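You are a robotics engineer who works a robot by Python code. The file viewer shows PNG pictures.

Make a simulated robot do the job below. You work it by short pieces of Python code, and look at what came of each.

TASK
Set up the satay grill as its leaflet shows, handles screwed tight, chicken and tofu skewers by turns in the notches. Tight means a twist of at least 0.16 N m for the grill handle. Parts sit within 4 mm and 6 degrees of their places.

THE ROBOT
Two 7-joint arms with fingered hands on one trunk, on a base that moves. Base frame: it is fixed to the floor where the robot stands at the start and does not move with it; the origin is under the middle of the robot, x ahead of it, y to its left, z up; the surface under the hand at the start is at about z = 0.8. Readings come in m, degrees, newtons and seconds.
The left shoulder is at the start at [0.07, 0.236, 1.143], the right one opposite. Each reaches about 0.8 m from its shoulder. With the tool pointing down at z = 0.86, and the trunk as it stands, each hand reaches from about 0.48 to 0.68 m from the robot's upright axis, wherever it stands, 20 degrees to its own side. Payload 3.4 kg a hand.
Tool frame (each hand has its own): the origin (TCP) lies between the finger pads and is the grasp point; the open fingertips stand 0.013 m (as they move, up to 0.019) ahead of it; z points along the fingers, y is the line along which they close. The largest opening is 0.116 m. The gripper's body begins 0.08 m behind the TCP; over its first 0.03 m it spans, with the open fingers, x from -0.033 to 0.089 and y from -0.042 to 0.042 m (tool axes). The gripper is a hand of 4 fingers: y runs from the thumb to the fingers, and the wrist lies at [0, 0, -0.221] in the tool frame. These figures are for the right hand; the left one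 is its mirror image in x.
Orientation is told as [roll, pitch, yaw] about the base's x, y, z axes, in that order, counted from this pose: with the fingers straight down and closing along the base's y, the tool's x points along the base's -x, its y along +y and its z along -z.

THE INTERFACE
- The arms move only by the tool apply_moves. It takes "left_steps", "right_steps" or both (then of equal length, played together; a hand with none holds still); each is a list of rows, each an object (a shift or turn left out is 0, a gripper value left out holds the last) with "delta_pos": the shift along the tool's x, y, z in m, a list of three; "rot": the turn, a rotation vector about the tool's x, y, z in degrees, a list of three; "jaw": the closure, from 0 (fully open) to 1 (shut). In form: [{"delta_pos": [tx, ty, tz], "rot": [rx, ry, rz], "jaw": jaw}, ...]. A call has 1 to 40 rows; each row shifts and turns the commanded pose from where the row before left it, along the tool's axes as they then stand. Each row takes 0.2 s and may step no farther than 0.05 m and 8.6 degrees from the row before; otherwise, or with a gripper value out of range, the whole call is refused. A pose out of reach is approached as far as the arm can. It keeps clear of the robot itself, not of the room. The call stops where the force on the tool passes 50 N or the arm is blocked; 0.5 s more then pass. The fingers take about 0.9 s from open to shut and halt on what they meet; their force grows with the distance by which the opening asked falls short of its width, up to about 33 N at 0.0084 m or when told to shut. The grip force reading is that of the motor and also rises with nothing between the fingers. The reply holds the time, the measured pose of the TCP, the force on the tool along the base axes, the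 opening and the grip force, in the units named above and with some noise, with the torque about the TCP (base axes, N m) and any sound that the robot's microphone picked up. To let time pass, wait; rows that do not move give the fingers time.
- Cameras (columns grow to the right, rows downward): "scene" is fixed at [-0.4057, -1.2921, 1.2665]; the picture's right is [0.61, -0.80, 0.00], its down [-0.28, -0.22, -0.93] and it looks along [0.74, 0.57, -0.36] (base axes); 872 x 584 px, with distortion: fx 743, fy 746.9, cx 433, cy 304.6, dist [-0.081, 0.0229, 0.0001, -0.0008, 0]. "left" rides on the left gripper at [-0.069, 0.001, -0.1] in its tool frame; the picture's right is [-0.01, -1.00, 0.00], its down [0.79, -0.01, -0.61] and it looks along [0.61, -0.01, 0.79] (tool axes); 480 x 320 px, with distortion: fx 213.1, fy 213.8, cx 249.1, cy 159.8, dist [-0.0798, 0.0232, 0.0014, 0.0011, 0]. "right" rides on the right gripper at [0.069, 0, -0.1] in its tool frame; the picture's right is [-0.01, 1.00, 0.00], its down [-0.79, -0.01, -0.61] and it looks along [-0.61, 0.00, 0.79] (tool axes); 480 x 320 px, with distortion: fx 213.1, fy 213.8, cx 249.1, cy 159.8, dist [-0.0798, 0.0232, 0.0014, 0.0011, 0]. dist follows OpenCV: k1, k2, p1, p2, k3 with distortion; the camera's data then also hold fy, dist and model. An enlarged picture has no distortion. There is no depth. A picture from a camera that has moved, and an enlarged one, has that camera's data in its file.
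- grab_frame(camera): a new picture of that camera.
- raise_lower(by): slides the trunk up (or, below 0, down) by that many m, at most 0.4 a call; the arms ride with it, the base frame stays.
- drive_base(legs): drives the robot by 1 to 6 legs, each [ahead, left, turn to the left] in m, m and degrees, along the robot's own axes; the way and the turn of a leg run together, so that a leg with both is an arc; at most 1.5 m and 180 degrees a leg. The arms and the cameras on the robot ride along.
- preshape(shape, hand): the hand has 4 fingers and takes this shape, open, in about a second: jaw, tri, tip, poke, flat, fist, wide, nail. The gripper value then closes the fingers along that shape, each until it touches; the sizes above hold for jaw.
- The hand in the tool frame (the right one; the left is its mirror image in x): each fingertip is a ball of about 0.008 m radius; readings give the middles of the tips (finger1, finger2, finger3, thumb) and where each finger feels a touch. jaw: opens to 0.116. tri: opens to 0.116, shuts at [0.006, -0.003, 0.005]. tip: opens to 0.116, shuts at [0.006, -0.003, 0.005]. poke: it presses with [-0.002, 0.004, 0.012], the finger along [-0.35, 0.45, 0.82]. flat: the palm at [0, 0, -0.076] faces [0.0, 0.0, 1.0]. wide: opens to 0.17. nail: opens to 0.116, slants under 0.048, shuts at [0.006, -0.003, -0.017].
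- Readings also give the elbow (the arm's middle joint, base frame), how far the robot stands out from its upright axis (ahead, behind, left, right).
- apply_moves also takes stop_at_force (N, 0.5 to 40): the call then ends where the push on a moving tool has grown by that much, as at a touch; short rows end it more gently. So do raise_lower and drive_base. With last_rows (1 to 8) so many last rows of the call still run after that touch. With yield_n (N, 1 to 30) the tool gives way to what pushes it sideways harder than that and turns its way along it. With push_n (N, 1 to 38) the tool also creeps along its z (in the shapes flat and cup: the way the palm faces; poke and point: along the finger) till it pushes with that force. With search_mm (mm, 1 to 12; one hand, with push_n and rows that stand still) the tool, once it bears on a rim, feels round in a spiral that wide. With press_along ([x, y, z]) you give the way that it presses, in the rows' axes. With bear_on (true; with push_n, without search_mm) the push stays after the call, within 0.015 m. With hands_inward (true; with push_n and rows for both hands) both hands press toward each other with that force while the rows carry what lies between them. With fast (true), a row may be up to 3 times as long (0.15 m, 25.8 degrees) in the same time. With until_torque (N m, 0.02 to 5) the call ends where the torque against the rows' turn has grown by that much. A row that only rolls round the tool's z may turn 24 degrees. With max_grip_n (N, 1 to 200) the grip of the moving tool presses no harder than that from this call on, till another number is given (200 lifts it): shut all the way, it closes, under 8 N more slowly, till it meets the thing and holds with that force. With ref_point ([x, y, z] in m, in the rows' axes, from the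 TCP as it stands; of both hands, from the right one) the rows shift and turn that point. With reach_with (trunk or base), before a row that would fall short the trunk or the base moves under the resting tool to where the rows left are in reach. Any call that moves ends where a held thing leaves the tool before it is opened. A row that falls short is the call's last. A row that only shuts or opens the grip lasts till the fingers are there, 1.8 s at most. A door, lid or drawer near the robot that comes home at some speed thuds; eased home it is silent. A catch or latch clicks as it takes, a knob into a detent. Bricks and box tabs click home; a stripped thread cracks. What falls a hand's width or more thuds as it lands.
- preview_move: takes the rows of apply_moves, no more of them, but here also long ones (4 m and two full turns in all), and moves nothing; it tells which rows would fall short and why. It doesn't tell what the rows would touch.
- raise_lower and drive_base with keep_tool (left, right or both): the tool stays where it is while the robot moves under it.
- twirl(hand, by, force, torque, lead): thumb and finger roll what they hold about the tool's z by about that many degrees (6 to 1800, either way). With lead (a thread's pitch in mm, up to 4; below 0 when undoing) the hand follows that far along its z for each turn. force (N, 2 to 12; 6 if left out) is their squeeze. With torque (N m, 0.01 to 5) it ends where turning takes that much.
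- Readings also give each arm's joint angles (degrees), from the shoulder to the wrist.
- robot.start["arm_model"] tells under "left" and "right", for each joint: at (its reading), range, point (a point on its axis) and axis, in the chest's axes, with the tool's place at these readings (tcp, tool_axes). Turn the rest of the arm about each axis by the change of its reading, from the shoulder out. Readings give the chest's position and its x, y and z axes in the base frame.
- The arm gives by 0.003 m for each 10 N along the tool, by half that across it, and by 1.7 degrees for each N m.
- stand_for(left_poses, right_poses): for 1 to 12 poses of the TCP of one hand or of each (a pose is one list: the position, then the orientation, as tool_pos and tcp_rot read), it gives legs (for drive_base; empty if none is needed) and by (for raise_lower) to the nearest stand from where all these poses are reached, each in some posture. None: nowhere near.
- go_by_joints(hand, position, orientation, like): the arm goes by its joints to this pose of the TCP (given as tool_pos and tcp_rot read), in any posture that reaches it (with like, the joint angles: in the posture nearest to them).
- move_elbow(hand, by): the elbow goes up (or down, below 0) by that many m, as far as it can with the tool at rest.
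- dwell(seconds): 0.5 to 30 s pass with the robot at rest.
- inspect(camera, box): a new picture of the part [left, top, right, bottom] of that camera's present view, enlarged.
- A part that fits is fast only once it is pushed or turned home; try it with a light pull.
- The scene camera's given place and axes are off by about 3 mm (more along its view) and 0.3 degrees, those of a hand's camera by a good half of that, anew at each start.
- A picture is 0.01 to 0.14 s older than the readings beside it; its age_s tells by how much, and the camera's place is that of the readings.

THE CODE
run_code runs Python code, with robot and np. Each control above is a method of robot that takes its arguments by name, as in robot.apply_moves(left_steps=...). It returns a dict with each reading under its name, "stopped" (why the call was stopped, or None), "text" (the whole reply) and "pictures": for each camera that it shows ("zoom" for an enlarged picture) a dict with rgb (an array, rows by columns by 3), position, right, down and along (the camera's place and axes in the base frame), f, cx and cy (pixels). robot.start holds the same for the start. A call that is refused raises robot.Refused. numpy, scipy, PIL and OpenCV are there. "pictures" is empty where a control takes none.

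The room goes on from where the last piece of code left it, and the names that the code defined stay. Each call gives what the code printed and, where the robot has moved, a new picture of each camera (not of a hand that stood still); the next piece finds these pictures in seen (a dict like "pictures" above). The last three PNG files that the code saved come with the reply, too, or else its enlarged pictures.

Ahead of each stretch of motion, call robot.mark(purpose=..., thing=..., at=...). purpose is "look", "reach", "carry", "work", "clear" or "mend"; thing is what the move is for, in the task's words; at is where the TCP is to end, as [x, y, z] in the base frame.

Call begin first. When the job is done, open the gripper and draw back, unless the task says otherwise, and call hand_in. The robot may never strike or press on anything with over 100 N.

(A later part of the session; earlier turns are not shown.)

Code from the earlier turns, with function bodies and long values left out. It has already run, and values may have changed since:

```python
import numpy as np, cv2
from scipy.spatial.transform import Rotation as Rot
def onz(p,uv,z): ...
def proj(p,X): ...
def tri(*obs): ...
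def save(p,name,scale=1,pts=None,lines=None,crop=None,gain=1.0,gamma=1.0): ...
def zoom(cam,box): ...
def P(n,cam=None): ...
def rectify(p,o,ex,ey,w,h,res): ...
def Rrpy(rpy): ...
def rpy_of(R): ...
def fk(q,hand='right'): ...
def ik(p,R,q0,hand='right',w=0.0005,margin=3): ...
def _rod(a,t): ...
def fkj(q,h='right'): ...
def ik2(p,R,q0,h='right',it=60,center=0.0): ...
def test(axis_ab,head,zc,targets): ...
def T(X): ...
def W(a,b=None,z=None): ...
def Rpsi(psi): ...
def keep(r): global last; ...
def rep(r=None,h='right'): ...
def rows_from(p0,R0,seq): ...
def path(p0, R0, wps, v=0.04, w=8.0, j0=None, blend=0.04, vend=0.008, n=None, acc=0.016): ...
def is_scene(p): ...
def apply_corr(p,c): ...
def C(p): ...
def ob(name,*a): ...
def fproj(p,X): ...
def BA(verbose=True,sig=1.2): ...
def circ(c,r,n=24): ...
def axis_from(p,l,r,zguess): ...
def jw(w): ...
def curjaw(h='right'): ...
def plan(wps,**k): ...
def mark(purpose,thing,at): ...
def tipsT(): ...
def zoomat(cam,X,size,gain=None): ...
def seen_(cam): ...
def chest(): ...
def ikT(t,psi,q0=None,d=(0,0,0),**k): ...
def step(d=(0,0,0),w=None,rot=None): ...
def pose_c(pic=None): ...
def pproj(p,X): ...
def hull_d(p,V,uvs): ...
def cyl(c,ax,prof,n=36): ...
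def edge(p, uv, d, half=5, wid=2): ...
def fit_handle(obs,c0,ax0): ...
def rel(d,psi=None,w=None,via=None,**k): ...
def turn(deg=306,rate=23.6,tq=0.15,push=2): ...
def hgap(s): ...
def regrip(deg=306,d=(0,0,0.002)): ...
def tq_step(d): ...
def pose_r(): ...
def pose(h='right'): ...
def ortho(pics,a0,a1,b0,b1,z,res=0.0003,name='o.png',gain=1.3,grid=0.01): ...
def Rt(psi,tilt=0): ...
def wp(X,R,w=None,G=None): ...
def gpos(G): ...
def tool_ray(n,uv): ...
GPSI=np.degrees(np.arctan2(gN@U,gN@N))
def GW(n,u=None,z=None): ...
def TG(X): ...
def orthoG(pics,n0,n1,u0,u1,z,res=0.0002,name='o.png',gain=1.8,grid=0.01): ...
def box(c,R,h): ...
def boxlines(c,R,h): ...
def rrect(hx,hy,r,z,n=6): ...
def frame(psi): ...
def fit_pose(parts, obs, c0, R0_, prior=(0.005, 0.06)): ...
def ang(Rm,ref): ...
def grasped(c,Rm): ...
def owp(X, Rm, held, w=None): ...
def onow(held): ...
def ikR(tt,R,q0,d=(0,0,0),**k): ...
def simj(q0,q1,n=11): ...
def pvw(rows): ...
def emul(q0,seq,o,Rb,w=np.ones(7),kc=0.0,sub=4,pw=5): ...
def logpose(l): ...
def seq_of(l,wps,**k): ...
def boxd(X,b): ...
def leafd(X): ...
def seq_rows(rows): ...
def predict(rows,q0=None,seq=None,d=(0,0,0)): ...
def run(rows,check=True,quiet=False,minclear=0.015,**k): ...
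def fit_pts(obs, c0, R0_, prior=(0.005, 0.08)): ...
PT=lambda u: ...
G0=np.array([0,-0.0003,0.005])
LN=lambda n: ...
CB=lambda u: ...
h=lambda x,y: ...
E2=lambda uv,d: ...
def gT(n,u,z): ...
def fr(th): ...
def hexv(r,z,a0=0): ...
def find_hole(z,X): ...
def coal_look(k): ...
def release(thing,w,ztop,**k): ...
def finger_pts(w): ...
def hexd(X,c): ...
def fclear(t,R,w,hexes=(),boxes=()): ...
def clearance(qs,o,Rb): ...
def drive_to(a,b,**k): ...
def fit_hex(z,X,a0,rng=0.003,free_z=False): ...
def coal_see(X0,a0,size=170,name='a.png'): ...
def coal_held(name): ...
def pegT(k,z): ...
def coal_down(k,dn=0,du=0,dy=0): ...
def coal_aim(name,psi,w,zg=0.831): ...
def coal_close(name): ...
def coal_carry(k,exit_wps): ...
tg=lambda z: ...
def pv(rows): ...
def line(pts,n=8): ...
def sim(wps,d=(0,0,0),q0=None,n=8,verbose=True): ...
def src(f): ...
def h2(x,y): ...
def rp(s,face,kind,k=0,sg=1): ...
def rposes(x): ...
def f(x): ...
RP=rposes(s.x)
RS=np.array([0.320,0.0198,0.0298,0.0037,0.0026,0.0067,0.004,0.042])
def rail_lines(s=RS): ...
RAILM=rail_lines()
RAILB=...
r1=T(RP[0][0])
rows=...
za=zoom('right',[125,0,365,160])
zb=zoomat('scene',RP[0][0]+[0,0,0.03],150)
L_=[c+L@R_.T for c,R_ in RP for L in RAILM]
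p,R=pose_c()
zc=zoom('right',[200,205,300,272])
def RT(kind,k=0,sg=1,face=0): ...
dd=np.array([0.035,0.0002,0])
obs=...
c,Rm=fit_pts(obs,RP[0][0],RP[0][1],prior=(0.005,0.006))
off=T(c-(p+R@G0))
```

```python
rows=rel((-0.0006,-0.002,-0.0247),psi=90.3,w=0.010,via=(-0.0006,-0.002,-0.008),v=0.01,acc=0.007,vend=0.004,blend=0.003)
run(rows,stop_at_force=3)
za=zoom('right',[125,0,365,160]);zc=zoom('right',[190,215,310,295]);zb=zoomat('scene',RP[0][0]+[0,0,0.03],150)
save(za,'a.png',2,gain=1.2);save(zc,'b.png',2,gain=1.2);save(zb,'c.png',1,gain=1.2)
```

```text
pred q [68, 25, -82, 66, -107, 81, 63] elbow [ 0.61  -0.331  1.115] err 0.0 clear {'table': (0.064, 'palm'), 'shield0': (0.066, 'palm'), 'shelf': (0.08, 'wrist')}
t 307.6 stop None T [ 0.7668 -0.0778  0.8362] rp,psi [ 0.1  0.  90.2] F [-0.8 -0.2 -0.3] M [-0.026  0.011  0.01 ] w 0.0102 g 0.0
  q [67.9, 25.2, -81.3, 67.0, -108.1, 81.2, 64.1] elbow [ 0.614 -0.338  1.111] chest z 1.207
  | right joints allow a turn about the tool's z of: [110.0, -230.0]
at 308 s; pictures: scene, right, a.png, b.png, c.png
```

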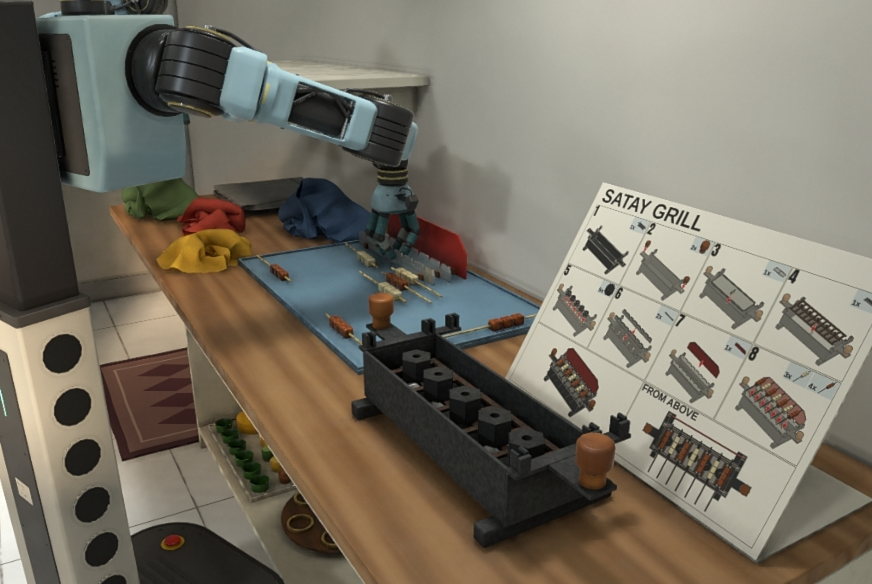

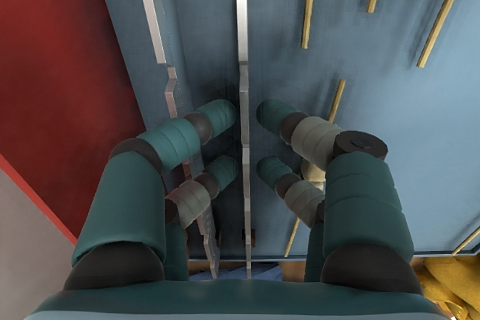

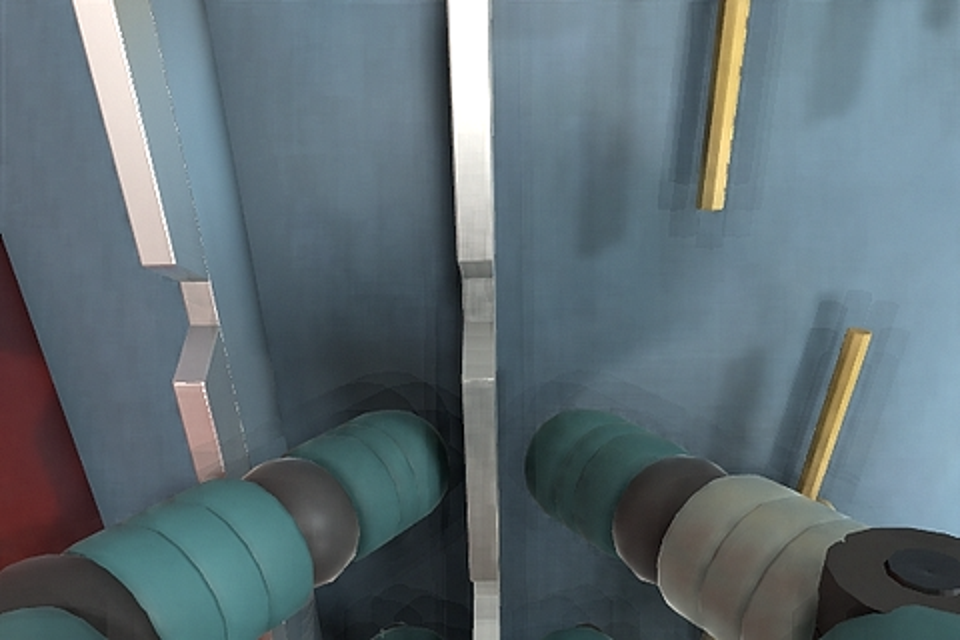

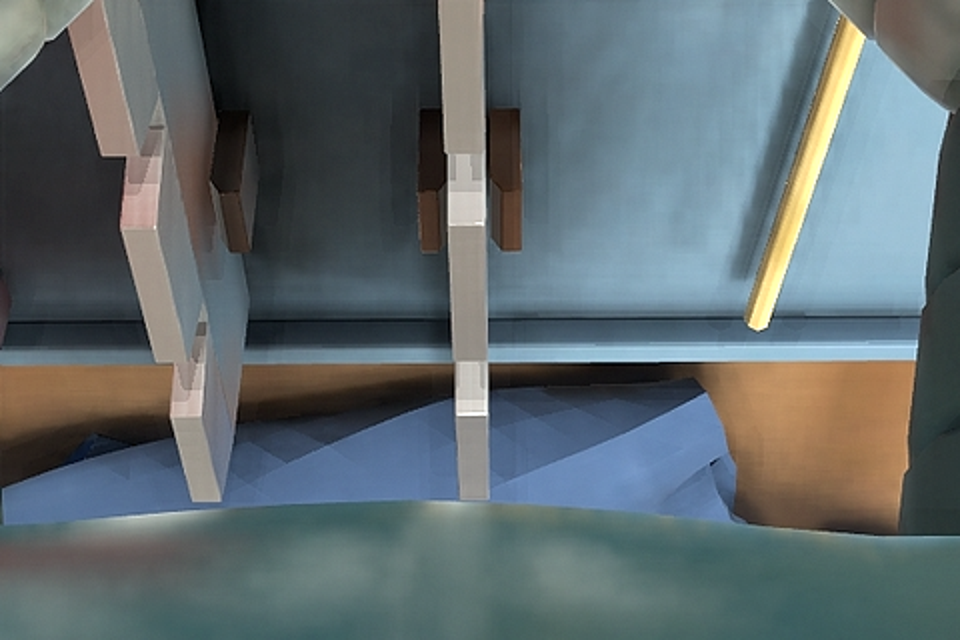

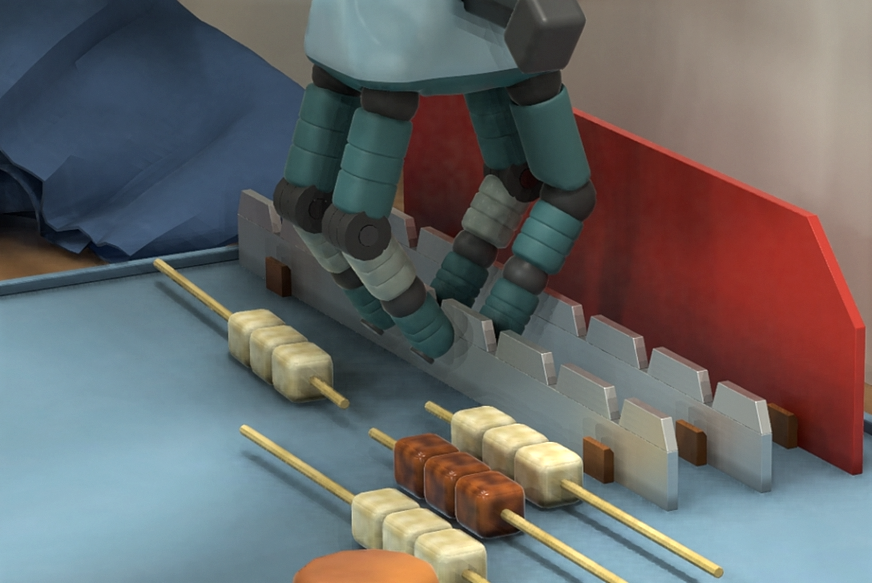

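```python
run([dict(step((0.0005,0,-0.001)),jaw=1.0),{'jaw':1.0}],check=False,max_grip_n=20,quiet=True)
if last['right_gripper_force']<14: run([{'jaw':1.0},{}],check=False,quiet=True)
rep()
za=zoom('right',[125,0,365,160]);zc=zoom('right',[190,215,310,295]);zb=zoomat('scene',RP[0][0]+[0,0,0.03],150)
save(za,'a.png',2,gain=1.2);save(zc,'b.png',2,gain=1.2);save(zb,'c.png',1,gain=1.2)
```

```text
t 308.5 stop None T [ 0.7679 -0.0765  0.8349] rp,psi [ 0.1  0.  90.2] F [ 0.   0.  -0.9] M [0.005 0.013 0.02 ] w 0.0001 g 20.1
  q [67.9, 25.1, -81.3, 66.8, -108.1, 81.2, 63.9] elbow [ 0.61  -0.333  1.11 ] chest z 1.2069
  | right_touch: [[0.0189, 0.003, 0.0039], [-0.0186, 0.0025, 0.0044], [-0.0196, -0.0008, 0.0056], [0.0179, -0.0018, 0.0047]]
  | right joints allow a turn about the tool's z of: [110.0, -230.0]
at 308 s; pictures: scene, right, a.png, b.png, c.png
```

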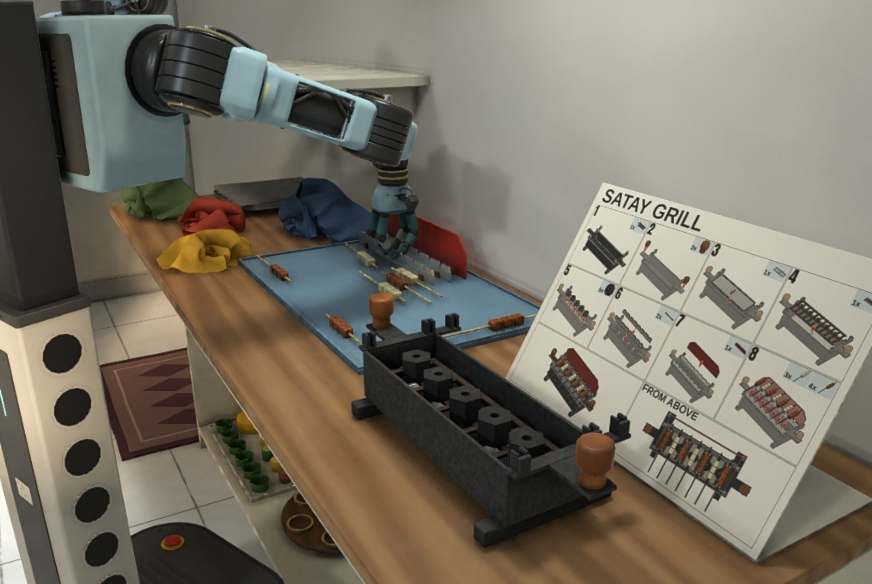

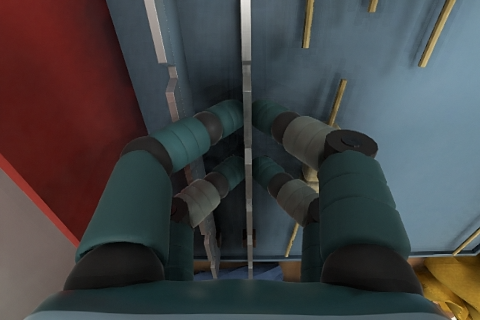

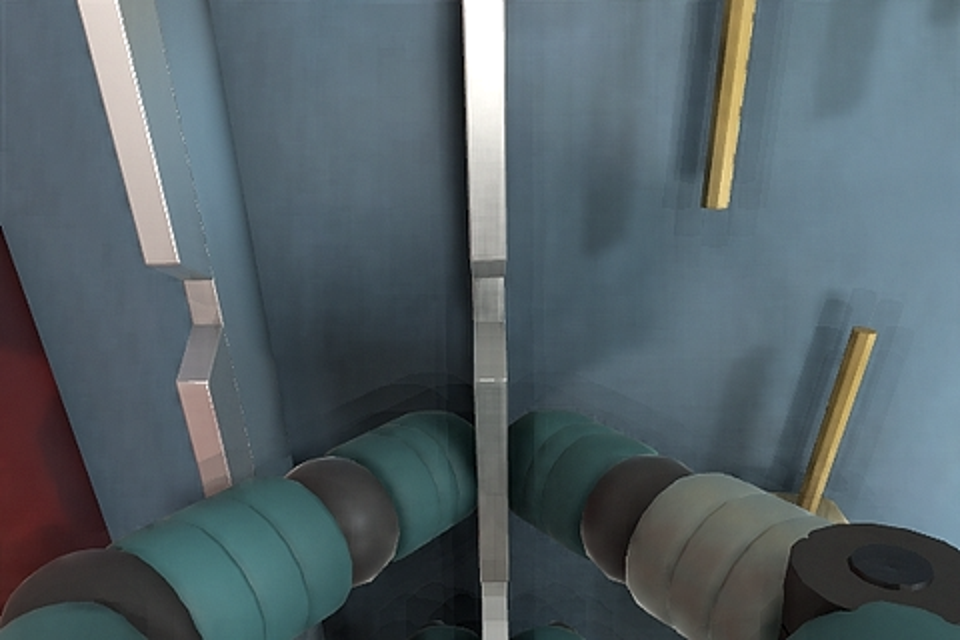

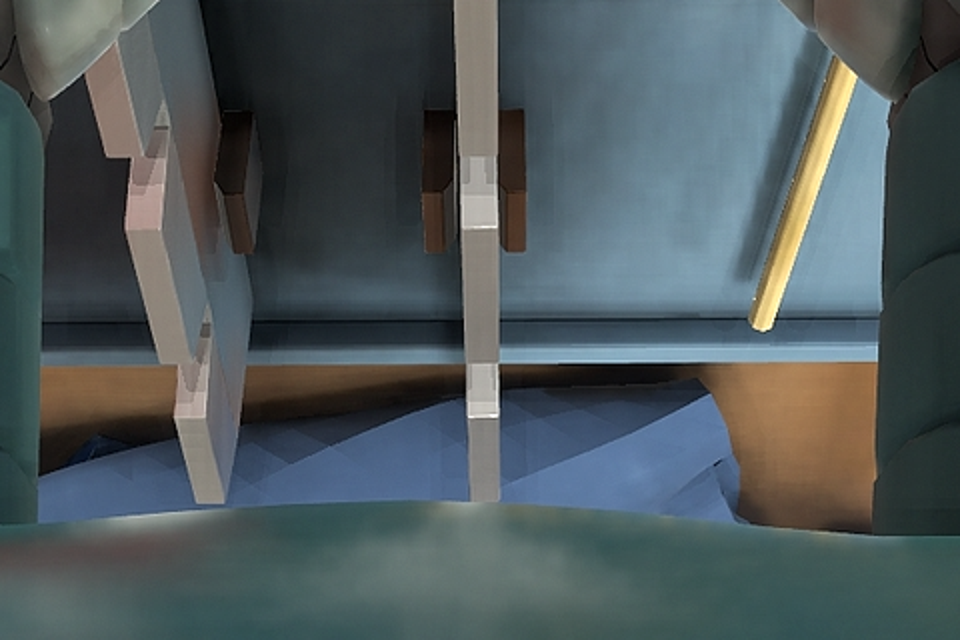

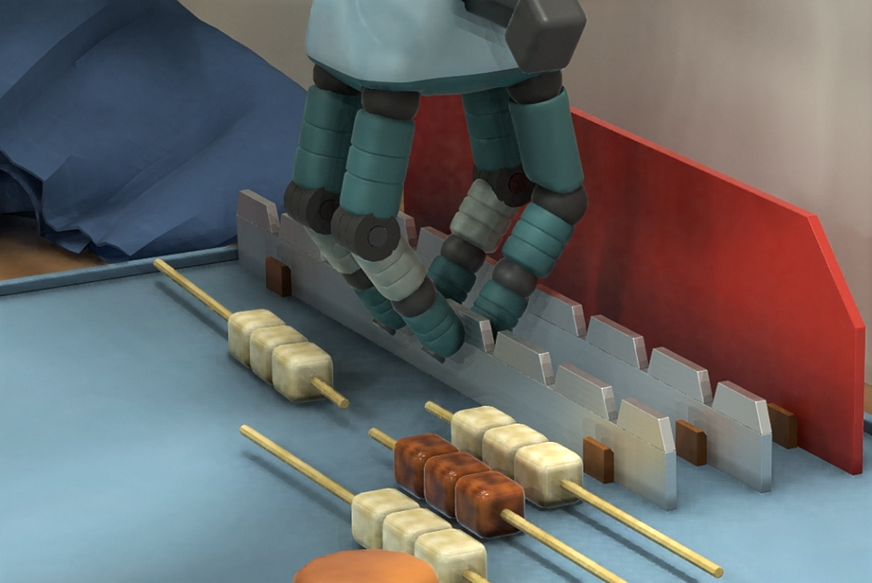

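```python
p,R=pose_c()
obs=[(za,RT('nt',-1,-1),h2(488,260)),(za,RT('nt',-1,1),h2(492,379)),(za,RT('nt',0,-1),h2(494,581)),(za,RT('nb',-1,-1),h2(488,277)),(za,RT('nb',-1,1),h2(489,322)),
(zc,RT('nt',2,-1),h2(478,156)),(zc,RT('nt',2,1),h2(480,227)),(zc,RT('nt',3,-1),h2(482,363)),(zc,RT('nt',3,1),h2(483,415))]
c,Rm=fit_pts(obs,RP[0][0],RP[0][1],prior=(0.003,0.006))
print(T(c),np.degrees(Rot.from_matrix(frame(0).T@Rm).as_rotvec()))
held=grasped(c,Rm);print(held)
SLOT={'front':-0.0433,'back':0.0433,'shield':0.0805}
Rg=frame(GPSI)
for k in ('front','back'):
    print(k);sim([((0.768,-0.08,0.89),90),((0.63,-0.45,0.98),90),owp(gT(SLOT[k]+0.01,0.03,0.945),Rg,held),owp(gT(SLOT[k],0,0.915),Rg,held),owp(gT(SLOT[k],0,0.886),Rg,held)])
```

```text
res [-0.2 -0.1 -1.   0.9 -0.  -0.   0.7  0.   0.6 -0.5  0.  -0.7 -0.3  0.2  0.1 -0.5  0.1  0.9] sd [0.22 0.3  0.51] [0.25 0.33 0.07]
[ 0.7681 -0.0764  0.8112] [-0.0188  0.0535  0.2989]
(array([ 0.0002, -0.0007,  0.0251]), array([[-0.0044, -1.    , -0.0024],
       [-1.    ,  0.0044, -0.0034],
       [ 0.0034,  0.0024, -1.    ]]))
front
[ 0.768 -0.08   0.89 ] q [73, 28, -80, 72, -105, 87, 65] el [ 0.616 -0.343  1.136] d 0.502 err 0.0 {'shield0': (0.07, 'palm'), 'table': (0.071, 'palm'), 'shelf': (0.072, 'wrist')}
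[ 0.63 -0.45  0.98] q [69, 115, -75, 129, -86, 81, 38] el [ 0.376 -0.613  1.247] d 0.299 err 0.0 {'shelf': (0.115, 'wrist'), 'shield0': (0.119, 'palm'), 'wall': (0.121, 'palm')}
[ 0.487 -0.702  0.97 ] q [59, 148, -94, 108, -69, 63, -23] el [ 0.243 -0.57   1.318] d 0.385 err 5.4 {'hL': (0.119, 'palm'), 'grill': (0.151, 'palm'), 'leaf': (0.17, 'cam')}
[ 0.478 -0.732  0.94 ] q [61, 144, -100, 101, -69, 61, -29] el [ 0.252 -0.581  1.302] d 0.413 err 0.0 {'grill': (0.121, 'palm'), 'hR': (0.145, 'cam'), 'table': (0.167, 'palm')}
[ 0.478 -0.732  0.911] q [62, 141, -104, 100, -71, 56, -28] el [ 0.261 -0.588  1.292] d 0.417 err 0.0 {'grill': (0.092, 'palm'), 'hR': (0.127, 'cam'), 'table': (0.138, 'palm')}
back
[ 0.768 -0.08   0.89 ] q [73, 28, -80, 72, -105, 87, 65] el [ 0.616 -0.343  1.136] d 0.502 err 0.0 {'shield0': (0.07, 'palm'), 'table': (0.071, 'palm'), 'shelf': (0.072, 'wrist')}
[ 0.63 -0.45  0.98] q [69, 115, -75, 129, -86, 81, 38] el [ 0.376 -0.613  1.247] d 0.299 err 0.0 {'shelf': (0.115, 'wrist'), 'shield0': (0.119, 'palm'), 'wall': (0.121, 'palm')}
[ 0.574 -0.701  0.97 ] q [72, 133, -89, 98, -79, 76, -14] el [ 0.292 -0.606  1.26 ] d 0.423 err 0.0 {'hL': (0.13, 'palm'), 'grill': (0.151, 'palm'), 'leaf': (0.155, 'palm')}
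[ 0.564 -0.731  0.94 ] q [73, 130, -95, 91, -79, 72, -20] el [ 0.299 -0.609  1.251] d 0.446 err 0.0 {'grill': (0.121, 'palm'), 'hR': (0.145, 'cam'), 'leaf': (0.166, 'palm')}
[ 0.564 -0.731  0.911] q [74, 128, -100, 90, -79, 67, -20] el [ 0.307 -0.611  1.245] d 0.450 err 0.0 {'grill': (0.092, 'palm'), 'hR': (0.127, 'cam'), 'table': (0.138, 'palm')}
at 308 s; pictures: none, as the robot has not moved
```

```python
t=T(pose()[0])
def rail_wps(k,t):
    return [((t[0],t[1],0.865),90.3),((t[0]-0.005,t[1]-0.04,0.90),90.3),((0.665,-0.38,0.965),90.4),owp(gT(0.07,0.10,0.94),Rg,held),owp(gT(max(SLOT[k]+0.03,0.03),0.003,0.925),Rg,held),owp(gT(SLOT[k],0,0.920),Rg,held),owp(gT(SLOT[k],0,0.912),Rg,held)]
rows=plan(rail_wps('front',t),blend=0.02)
print(len(rows),pv(rows));print(predict(rows)[1])
sq=seq_rows(rows)
for p_,R_ in sq[::1]:
    c_=p_+R_@held[0];print(TG(c_).round(3),end=' ')
```

```text
24 every row is in reach
q [74, 146, -99, 101, -79, 69, -26] elbow [ 0.231 -0.583  1.263] err 0.0 clear {'shield0': (0.072, 'palm'), 'table': (0.075, 'palm'), 'shelf': (0.08, 'wrist')}
[0.253 0.652 0.81 ] [0.253 0.652 0.821] [0.253 0.646 0.844] [0.249 0.618 0.868] [0.238 0.584 0.881] [0.224 0.55  0.89 ] [0.211 0.515 0.899] [0.198 0.48  0.907] [0.185 0.445 0.916] [0.171 0.41  0.925] [0.158 0.375 0.933] [0.145 0.34  0.94 ] [0.134 0.303 0.94 ] [0.123 0.266 0.94 ] [0.111 0.23  0.94 ] [0.1   0.193 0.94 ] [0.089 0.157 0.94 ] [0.077 0.12  0.94 ] [0.065 0.084 0.938] [0.05  0.049 0.933] [0.035 0.014 0.927] [0.005 0.002 0.924] [-0.024  0.     0.922] [-0.041 -0.     0.92 ] [-0.042 -0.     0.913]
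at 308 s; pictures: scene
```

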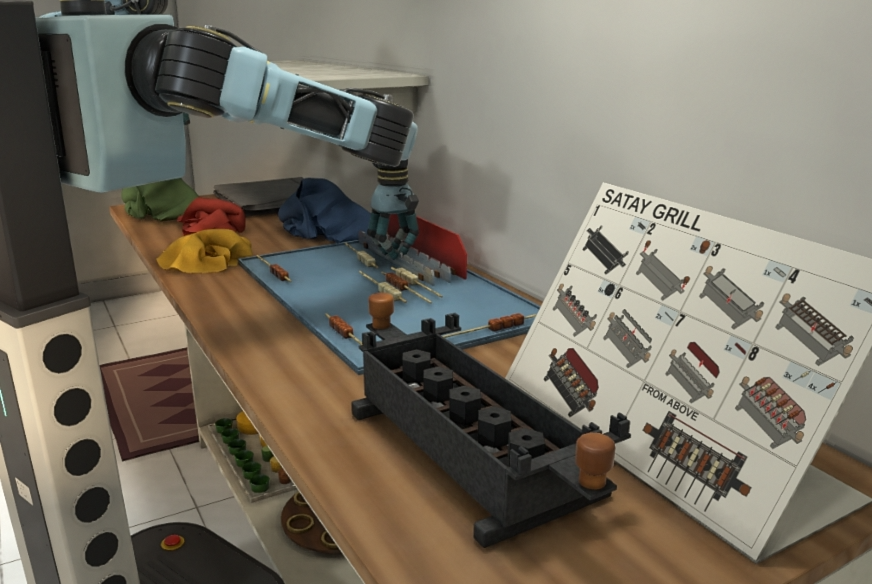

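```python
mark('carry','rail',gT(SLOT['front'],0,0.911))
run(rows)
c,Rm=onow(held);print(TG(c),np.degrees(Rot.from_matrix(Rg.T@Rm).as_rotvec()))
def slot_lines(n0,sg):
    L=[]
    for s_ in (-1,1):
        L.append(np.array([GW(n0+s_*0.00225,sg*0.150,0.8856),GW(n0+s_*0.00225,sg*0.150,0.901),GW(n0+s_*0.005,sg*0.150,0.904),GW(n0+s_*0.005,sg*0.1615,0.904)]))
    L.append(np.array([GW(n0-0.005,sg*0.1615,0.904),GW(n0+0.005,sg*0.1615,0.904)]))
    return L
def rail_look(k,M=None,zup=0.905):
    M=M or RAILM;c,Rm=onow(held);n0=SLOT[k]
    za=zoomat('right',GW(n0,0.158,zup),80);zb=zoomat('scene',GW(n0,-0.158,zup),145);zc=zoomat('scene',GW(n0,0.158,zup),145)
    L=[c+X@Rm.T for X in M]
    save(za,'a.png',2,lines=L+slot_lines(n0,1),gain=1.6);save(zb,'b.png',1.5,lines=L+slot_lines(n0,-1),gain=1.6);save(zc,'c.png',1.5,lines=L+slot_lines(n0,1),gain=1.6)
    return za,zb,zc
za,zb,zc=rail_look('front')
```

```text
pred q [74, 146, -99, 101, -79, 69, -26] elbow [ 0.231 -0.583  1.263] err 0.0 clear {'shield0': (0.072, 'palm'), 'table': (0.075, 'palm'), 'shelf': (0.08, 'wrist')}
t 314.5 stop None T [ 0.4781 -0.732   0.9359] rp,psi [ 0.1 -0.1 90.2] F [ 0.7  0.2 -0.9] M [ 0.012  0.048 -0.01 ] w 0.0005 g 20.1
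  q [75.1, 146.2, -99.5, 101.5, -80.7, 70.4, -25.0] elbow [ 0.228 -0.584  1.253] chest z 1.204
  | right_touch: [[0.0187, 0.003, 0.0037], [-0.019, 0.0024, 0.0038], [-0.0193, -0.0009, 0.0041], [0.019, -0.0005, 0.004]]
  | right joints allow a turn about the tool's z of: [280.0, -140.0]
[-0.0428  0.0002  0.9109] [ 0.0372  0.2697 -0.1964]
at 315 s; pictures: scene, right, a.png, b.png, c.png
```

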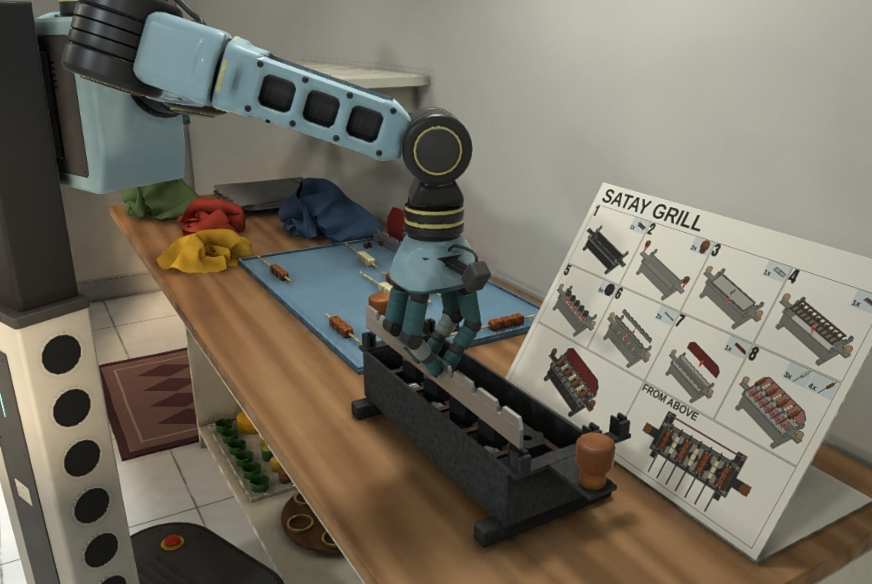

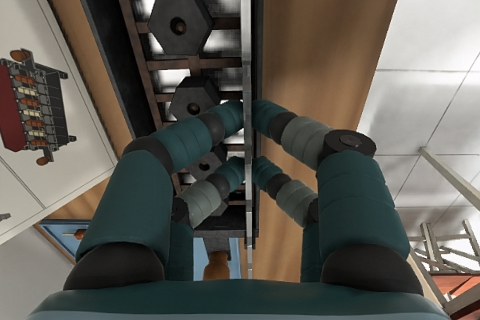

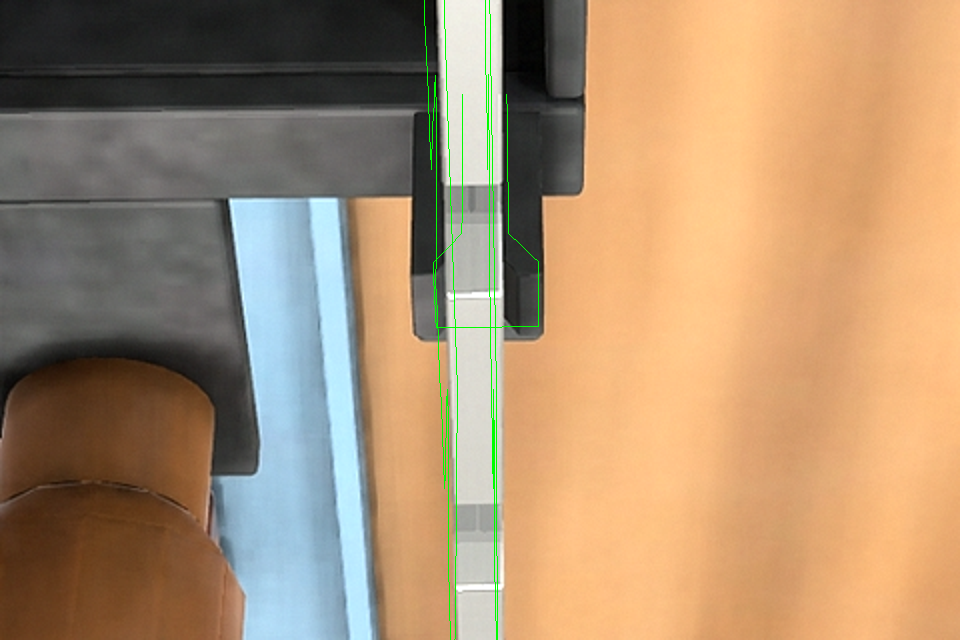

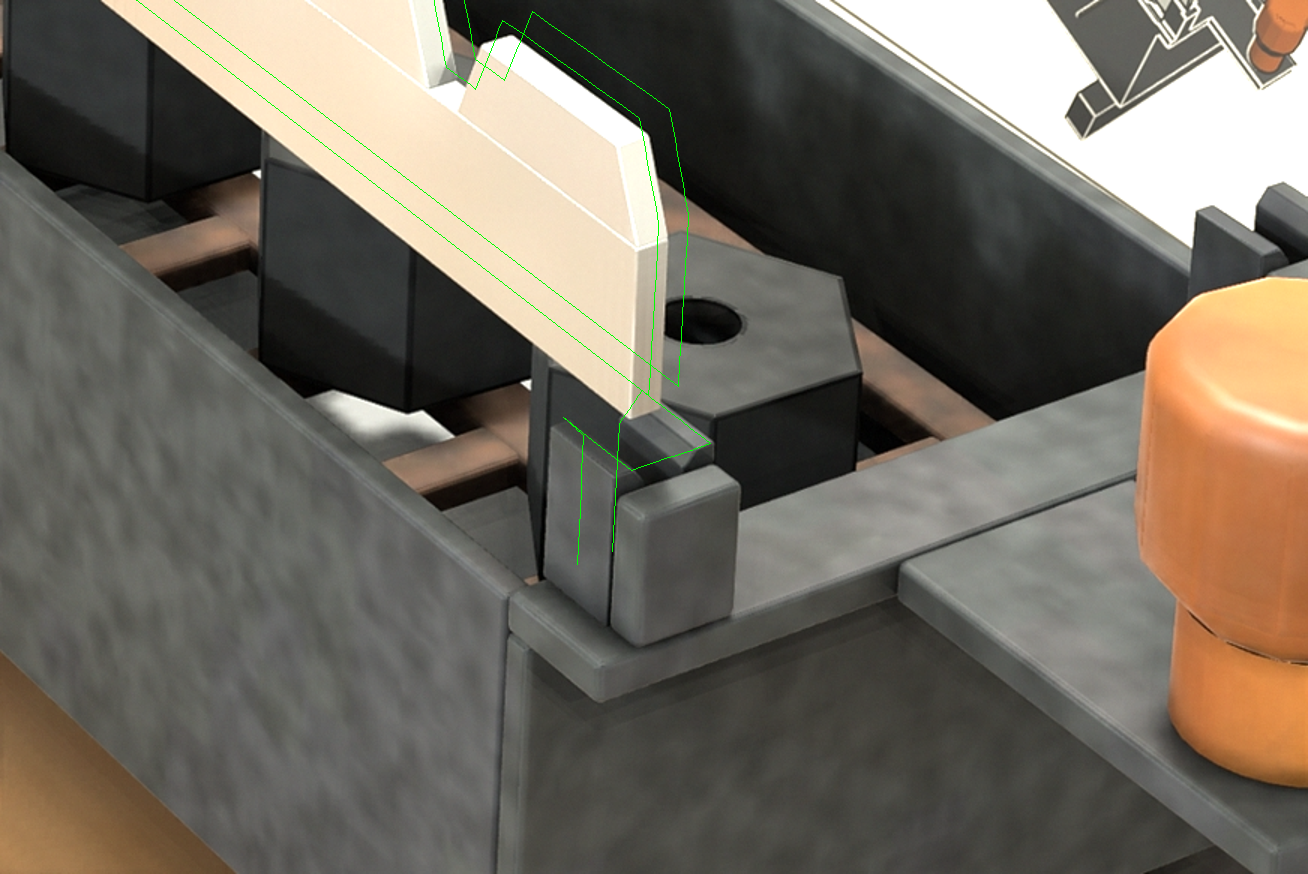

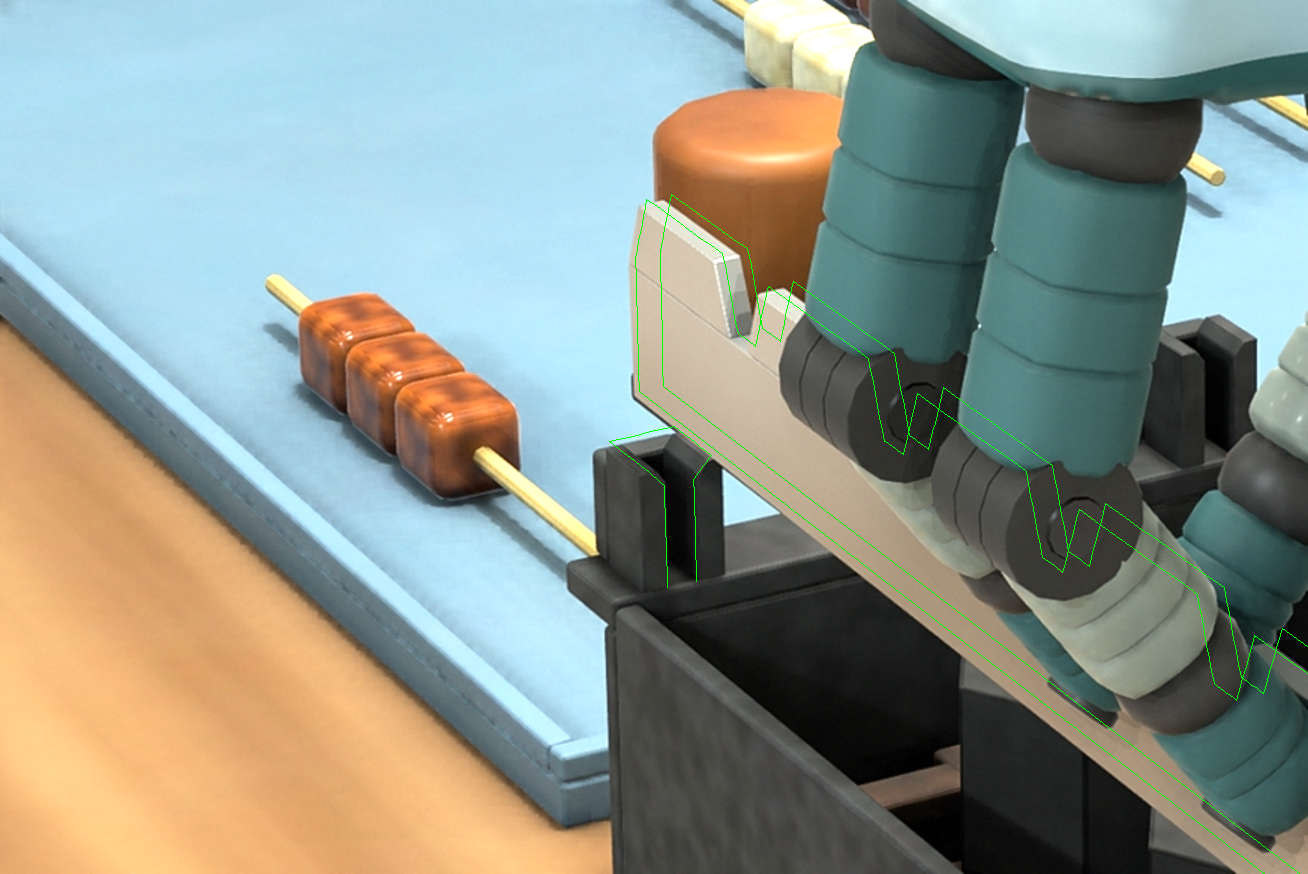

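```python
def h15(x,y): return np.array([(x+.5)/1.5-.5,(y+.5)/1.5-.5])
obs=[(zb,RT('bot',0,-1,-1),h15(630,417)),(zb,RT('bot',0,-1,1),h15(660,407)),(zb,RT('sh',0,-1,-1),h15(637,249)),(zb,RT('sh',0,-1,1),h15(667,239)),(zb,RT('te',0,-1,-1),h15(619,147)),(zb,RT('te',0,-1,1),h15(649,136)),(zb,RT('nt',-3,-1,-1),h15(482,45)),(zb,RT('nt',-3,-1,1),h15(512,35)),(zb,RT('nb',-3,1,-1),h15(427,88)),
(zc,RT('bot',0,1,-1),h15(633,397)),(zc,RT('sh',0,1,-1),h15(630,262)),(zc,RT('te',0,1,-1),h15(640,208)),(zc,RT('te',0,1,1),h15(664,201)),(zc,RT('nt',3,1,-1),h15(716,261)),(zc,RT('nt',3,1,1),h15(741,253)),(zc,RT('nb',3,1,-1),h15(729,338))]
def ends(c,Rm):
    print('centre',(TG(c)*1000).round(1),'rot',np.degrees(Rot.from_matrix(Rg.T@Rm).as_rotvec()).round(2),'L',(TG(c+Rm@[0,.16,0])*1000).round(1),'R',(TG(c+Rm@[0,-.16,0])*1000).round(1))
c0,R0=onow(held);ends(c0,R0)
c1,R1=fit_pts(obs,c0,R0,prior=(0.001,0.006));ends(c1,R1)
obsh=[(za,RT('nt',2,-1),h2(473,184)),(za,RT('nt',2,1),h2(475,294)),(za,RT('nt',3,-1),h2(478,504)),(za,RT('nt',3,1),h2(480,586))]
c2,R2=fit_pts(obs+obsh,c0,R0,prior=(0.001,0.006));ends(c2,R2)
print('hand cam bracket',[(TG(onz(za,h2(*uv),0.904))*1000).round(1) for uv in [(413,275),(544,275)]],[(TG(onz(za,h2(*uv),0.8856))*1000).round(1) for uv in [(415,113),(541,113)]])
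print('scene R bracket',[(TG(onz(zb,h15(*uv),0.8856))*1000).round(1) for uv in [(546,580),(608,624),(640,647),(733,616)]])
print('scene L bracket',[(TG(onz(zc,h15(*uv),0.8856))*1000).round(1) for uv in [(647,592),(667,587),(698,580),(724,574),(597,557)]])
```

```text
centre [-42.8   0.2 910.9] rot [ 0.04  0.27 -0.2 ] L [-42.3 160.2 911. ] R [ -43.4 -159.8  910.8]
res [-0.5  1.5 -0.8  1.4  0.6 -0.1  0.5  0.1 -0.5 -2.2 -0.5 -1.2  0.6 -0.9  0.3 -0.2  0.6  1.2  0.7 -0.8 -0.4  0.9 -0.2 -2.   0.2 -0.7 -0.6 -0.2 -0.7
  1.6  1.1  1.4] sd [0.96 0.7  0.58] [0.12 0.28 0.06]
centre [-43.7   1.2 909.1] rot [ 0.37 -0.39 -0.41] L [-42.6 161.2 910.1] R [ -44.9 -158.8  908. ]
res [ -0.5   1.1  -0.8   1.    0.5  -0.1   0.4  -0.   -0.6  -2.2  -0.6  -1.2   0.5  -1.1   0.2  -0.4   0.5   0.8   0.5  -2.8  -0.7  -1.   -0.6  -3.8
  -0.2  -2.5  -0.9  -1.9  -1.   -0.1   0.9  -0.3  -0.3 -10.8  -0.3  -9.5   0.2 -10.4  -0.   -8.8] sd [0.26 0.18 0.16] [0.11 0.28 0.03]
centre [-43.5   1.7 909.1] rot [ 0.46 -0.51 -0.38] L [-42.4 161.6 910.4] R [ -44.5 -158.3  907.8]
hand cam bracket [array([-36.3, 152.1, 904. ]), array([-48.9, 152.3, 904. ])] [array([-36.2, 153.1, 885.6]), array([-49. , 153.3, 885.6])]
scene R bracket [array([ -50.1, -150.7,  885.6]), array([ -49.4, -160.4,  885.6]), array([ -49. , -165.3,  885.6]), array([ -37.5, -165.7,  885.6])]
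scene L bracket [array([-48.6, 150.2, 885.6]), array([-45.5, 150.3, 885.6]), array([-40.7, 150.2, 885.6]), array([-36.7, 150.2, 885.6]), array([-49.5, 164.3, 885.6])]
at 315 s; pictures: none, as the robot has not moved
```

```python
p,R=pose();held=(R.T@(c1-p),R.T@R1)
Rtar=Rg@Rot.from_euler('y',-0.39,degrees=True).as_matrix()
rows=plan([owp(gT(SLOT['front'],0.0,0.9062),Rtar,held)],v=0.003,acc=0.002,vend=0.001)
run(rows,check=False,quiet=True,stop_at_force=3);print(len(rows))
ends(*onow(held))
za,zb,zc=rail_look('front')
```

```text
3
centre [-43.2  -1.1 905.4] rot [ 0.45 -0.44  0.09] L [-43.5 158.9 906.7] R [ -43.  -161.1  904.2]
at 316 s; pictures: scene, right, a.png, b.png, c.png
```

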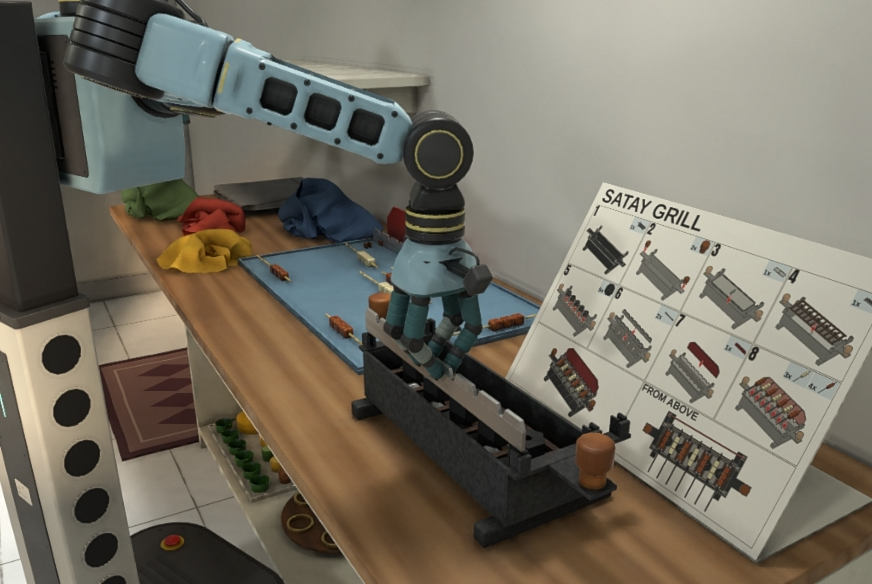

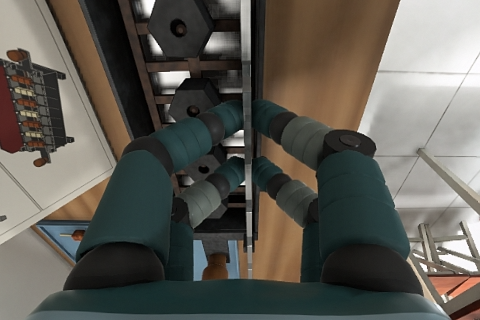

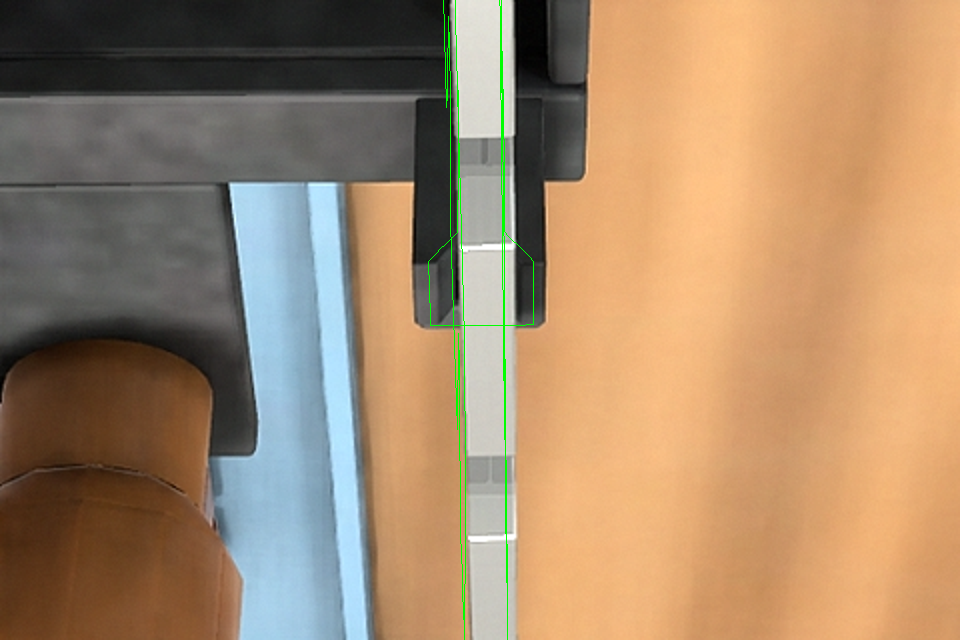

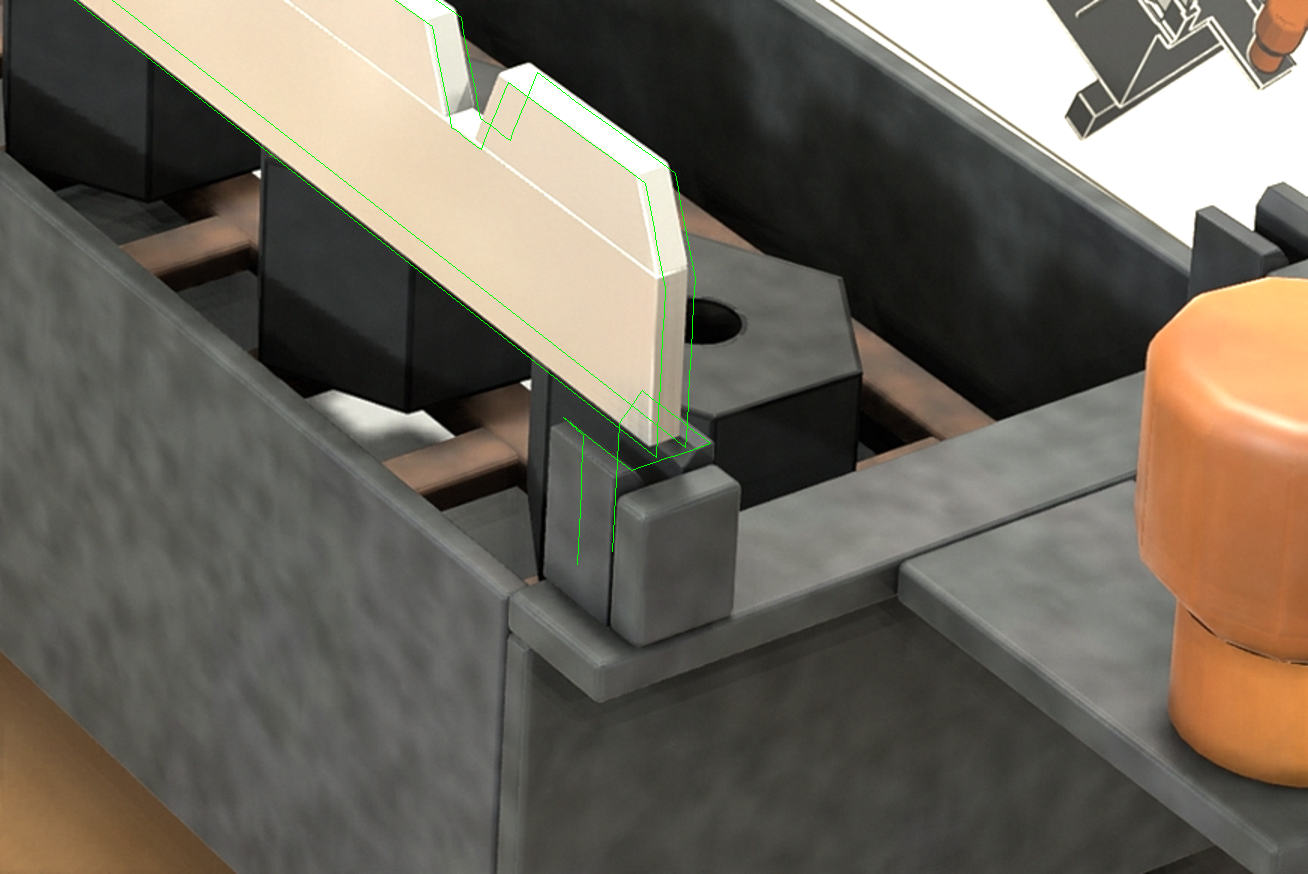

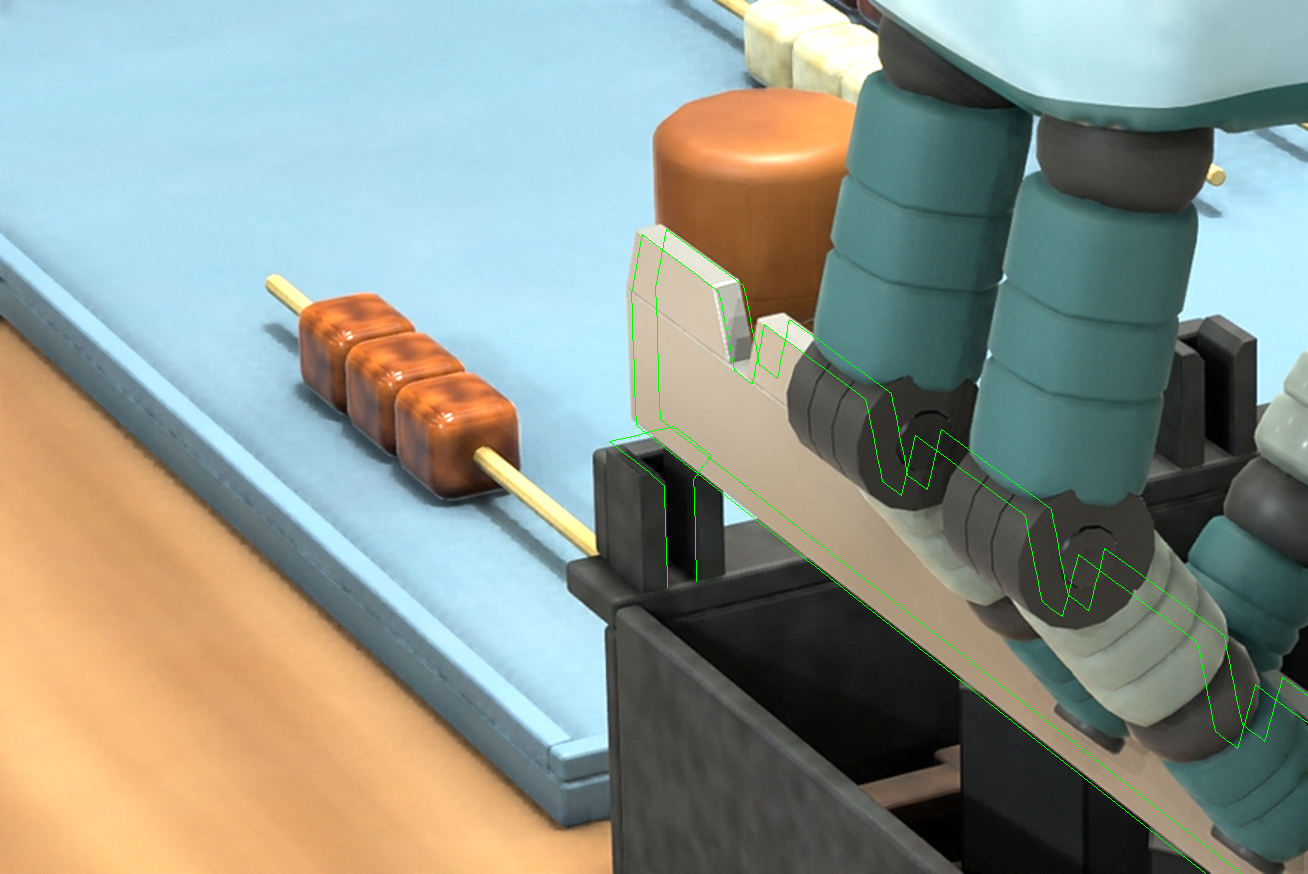

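```python
rows=rel((0.0002,0,-0.023),v=0.004,acc=0.003,vend=0.002)
run(rows,check=False,stop_at_force=3,quiet=True);print(len(rows))
ends(*onow(held))
za,zb,zc=rail_look('front')
```

```text
t 317.7 stop stopped in row 7 (right hand): the force on the tool changed by as much as was asked; the commanded pose now lies on the row's line, as far along as the tool got T [ 0.4793 -0.7348  0.9115] rp,psi [-0.2 -0.1 90.4] F [-1.2  0.5 -0.5] M [-0.052  0.022 -0.05 ] w 0.0012 g 20.2
  q [76.1, 144.3, -103.5, 100.0, -81.8, 66.9, -25.3] elbow [ 0.234 -0.592  1.248] chest z 1.2039
  | right_touch: [[0.0189, 0.002, 0.0041], [-0.0198, 0.0022, 0.0046], [-0.0187, -0.0016, 0.004], [0.0189, -0.0024, 0.0032]]
  | right joints allow a turn about the tool's z of: [280.0, -140.0]
  | stopped in row 7 (right hand): the force on the tool changed by as much as was asked; the commanded pose now lies on the row's line, as far along as the tool got
7
centre [-42.3  -1.8 884.5] rot [ 0.29 -0.63 -0.14] L [-41.9 158.2 885.3] R [ -42.7 -161.8  883.7]
at 318 s; pictures: scene, right, a.png, b.png, c.png
```

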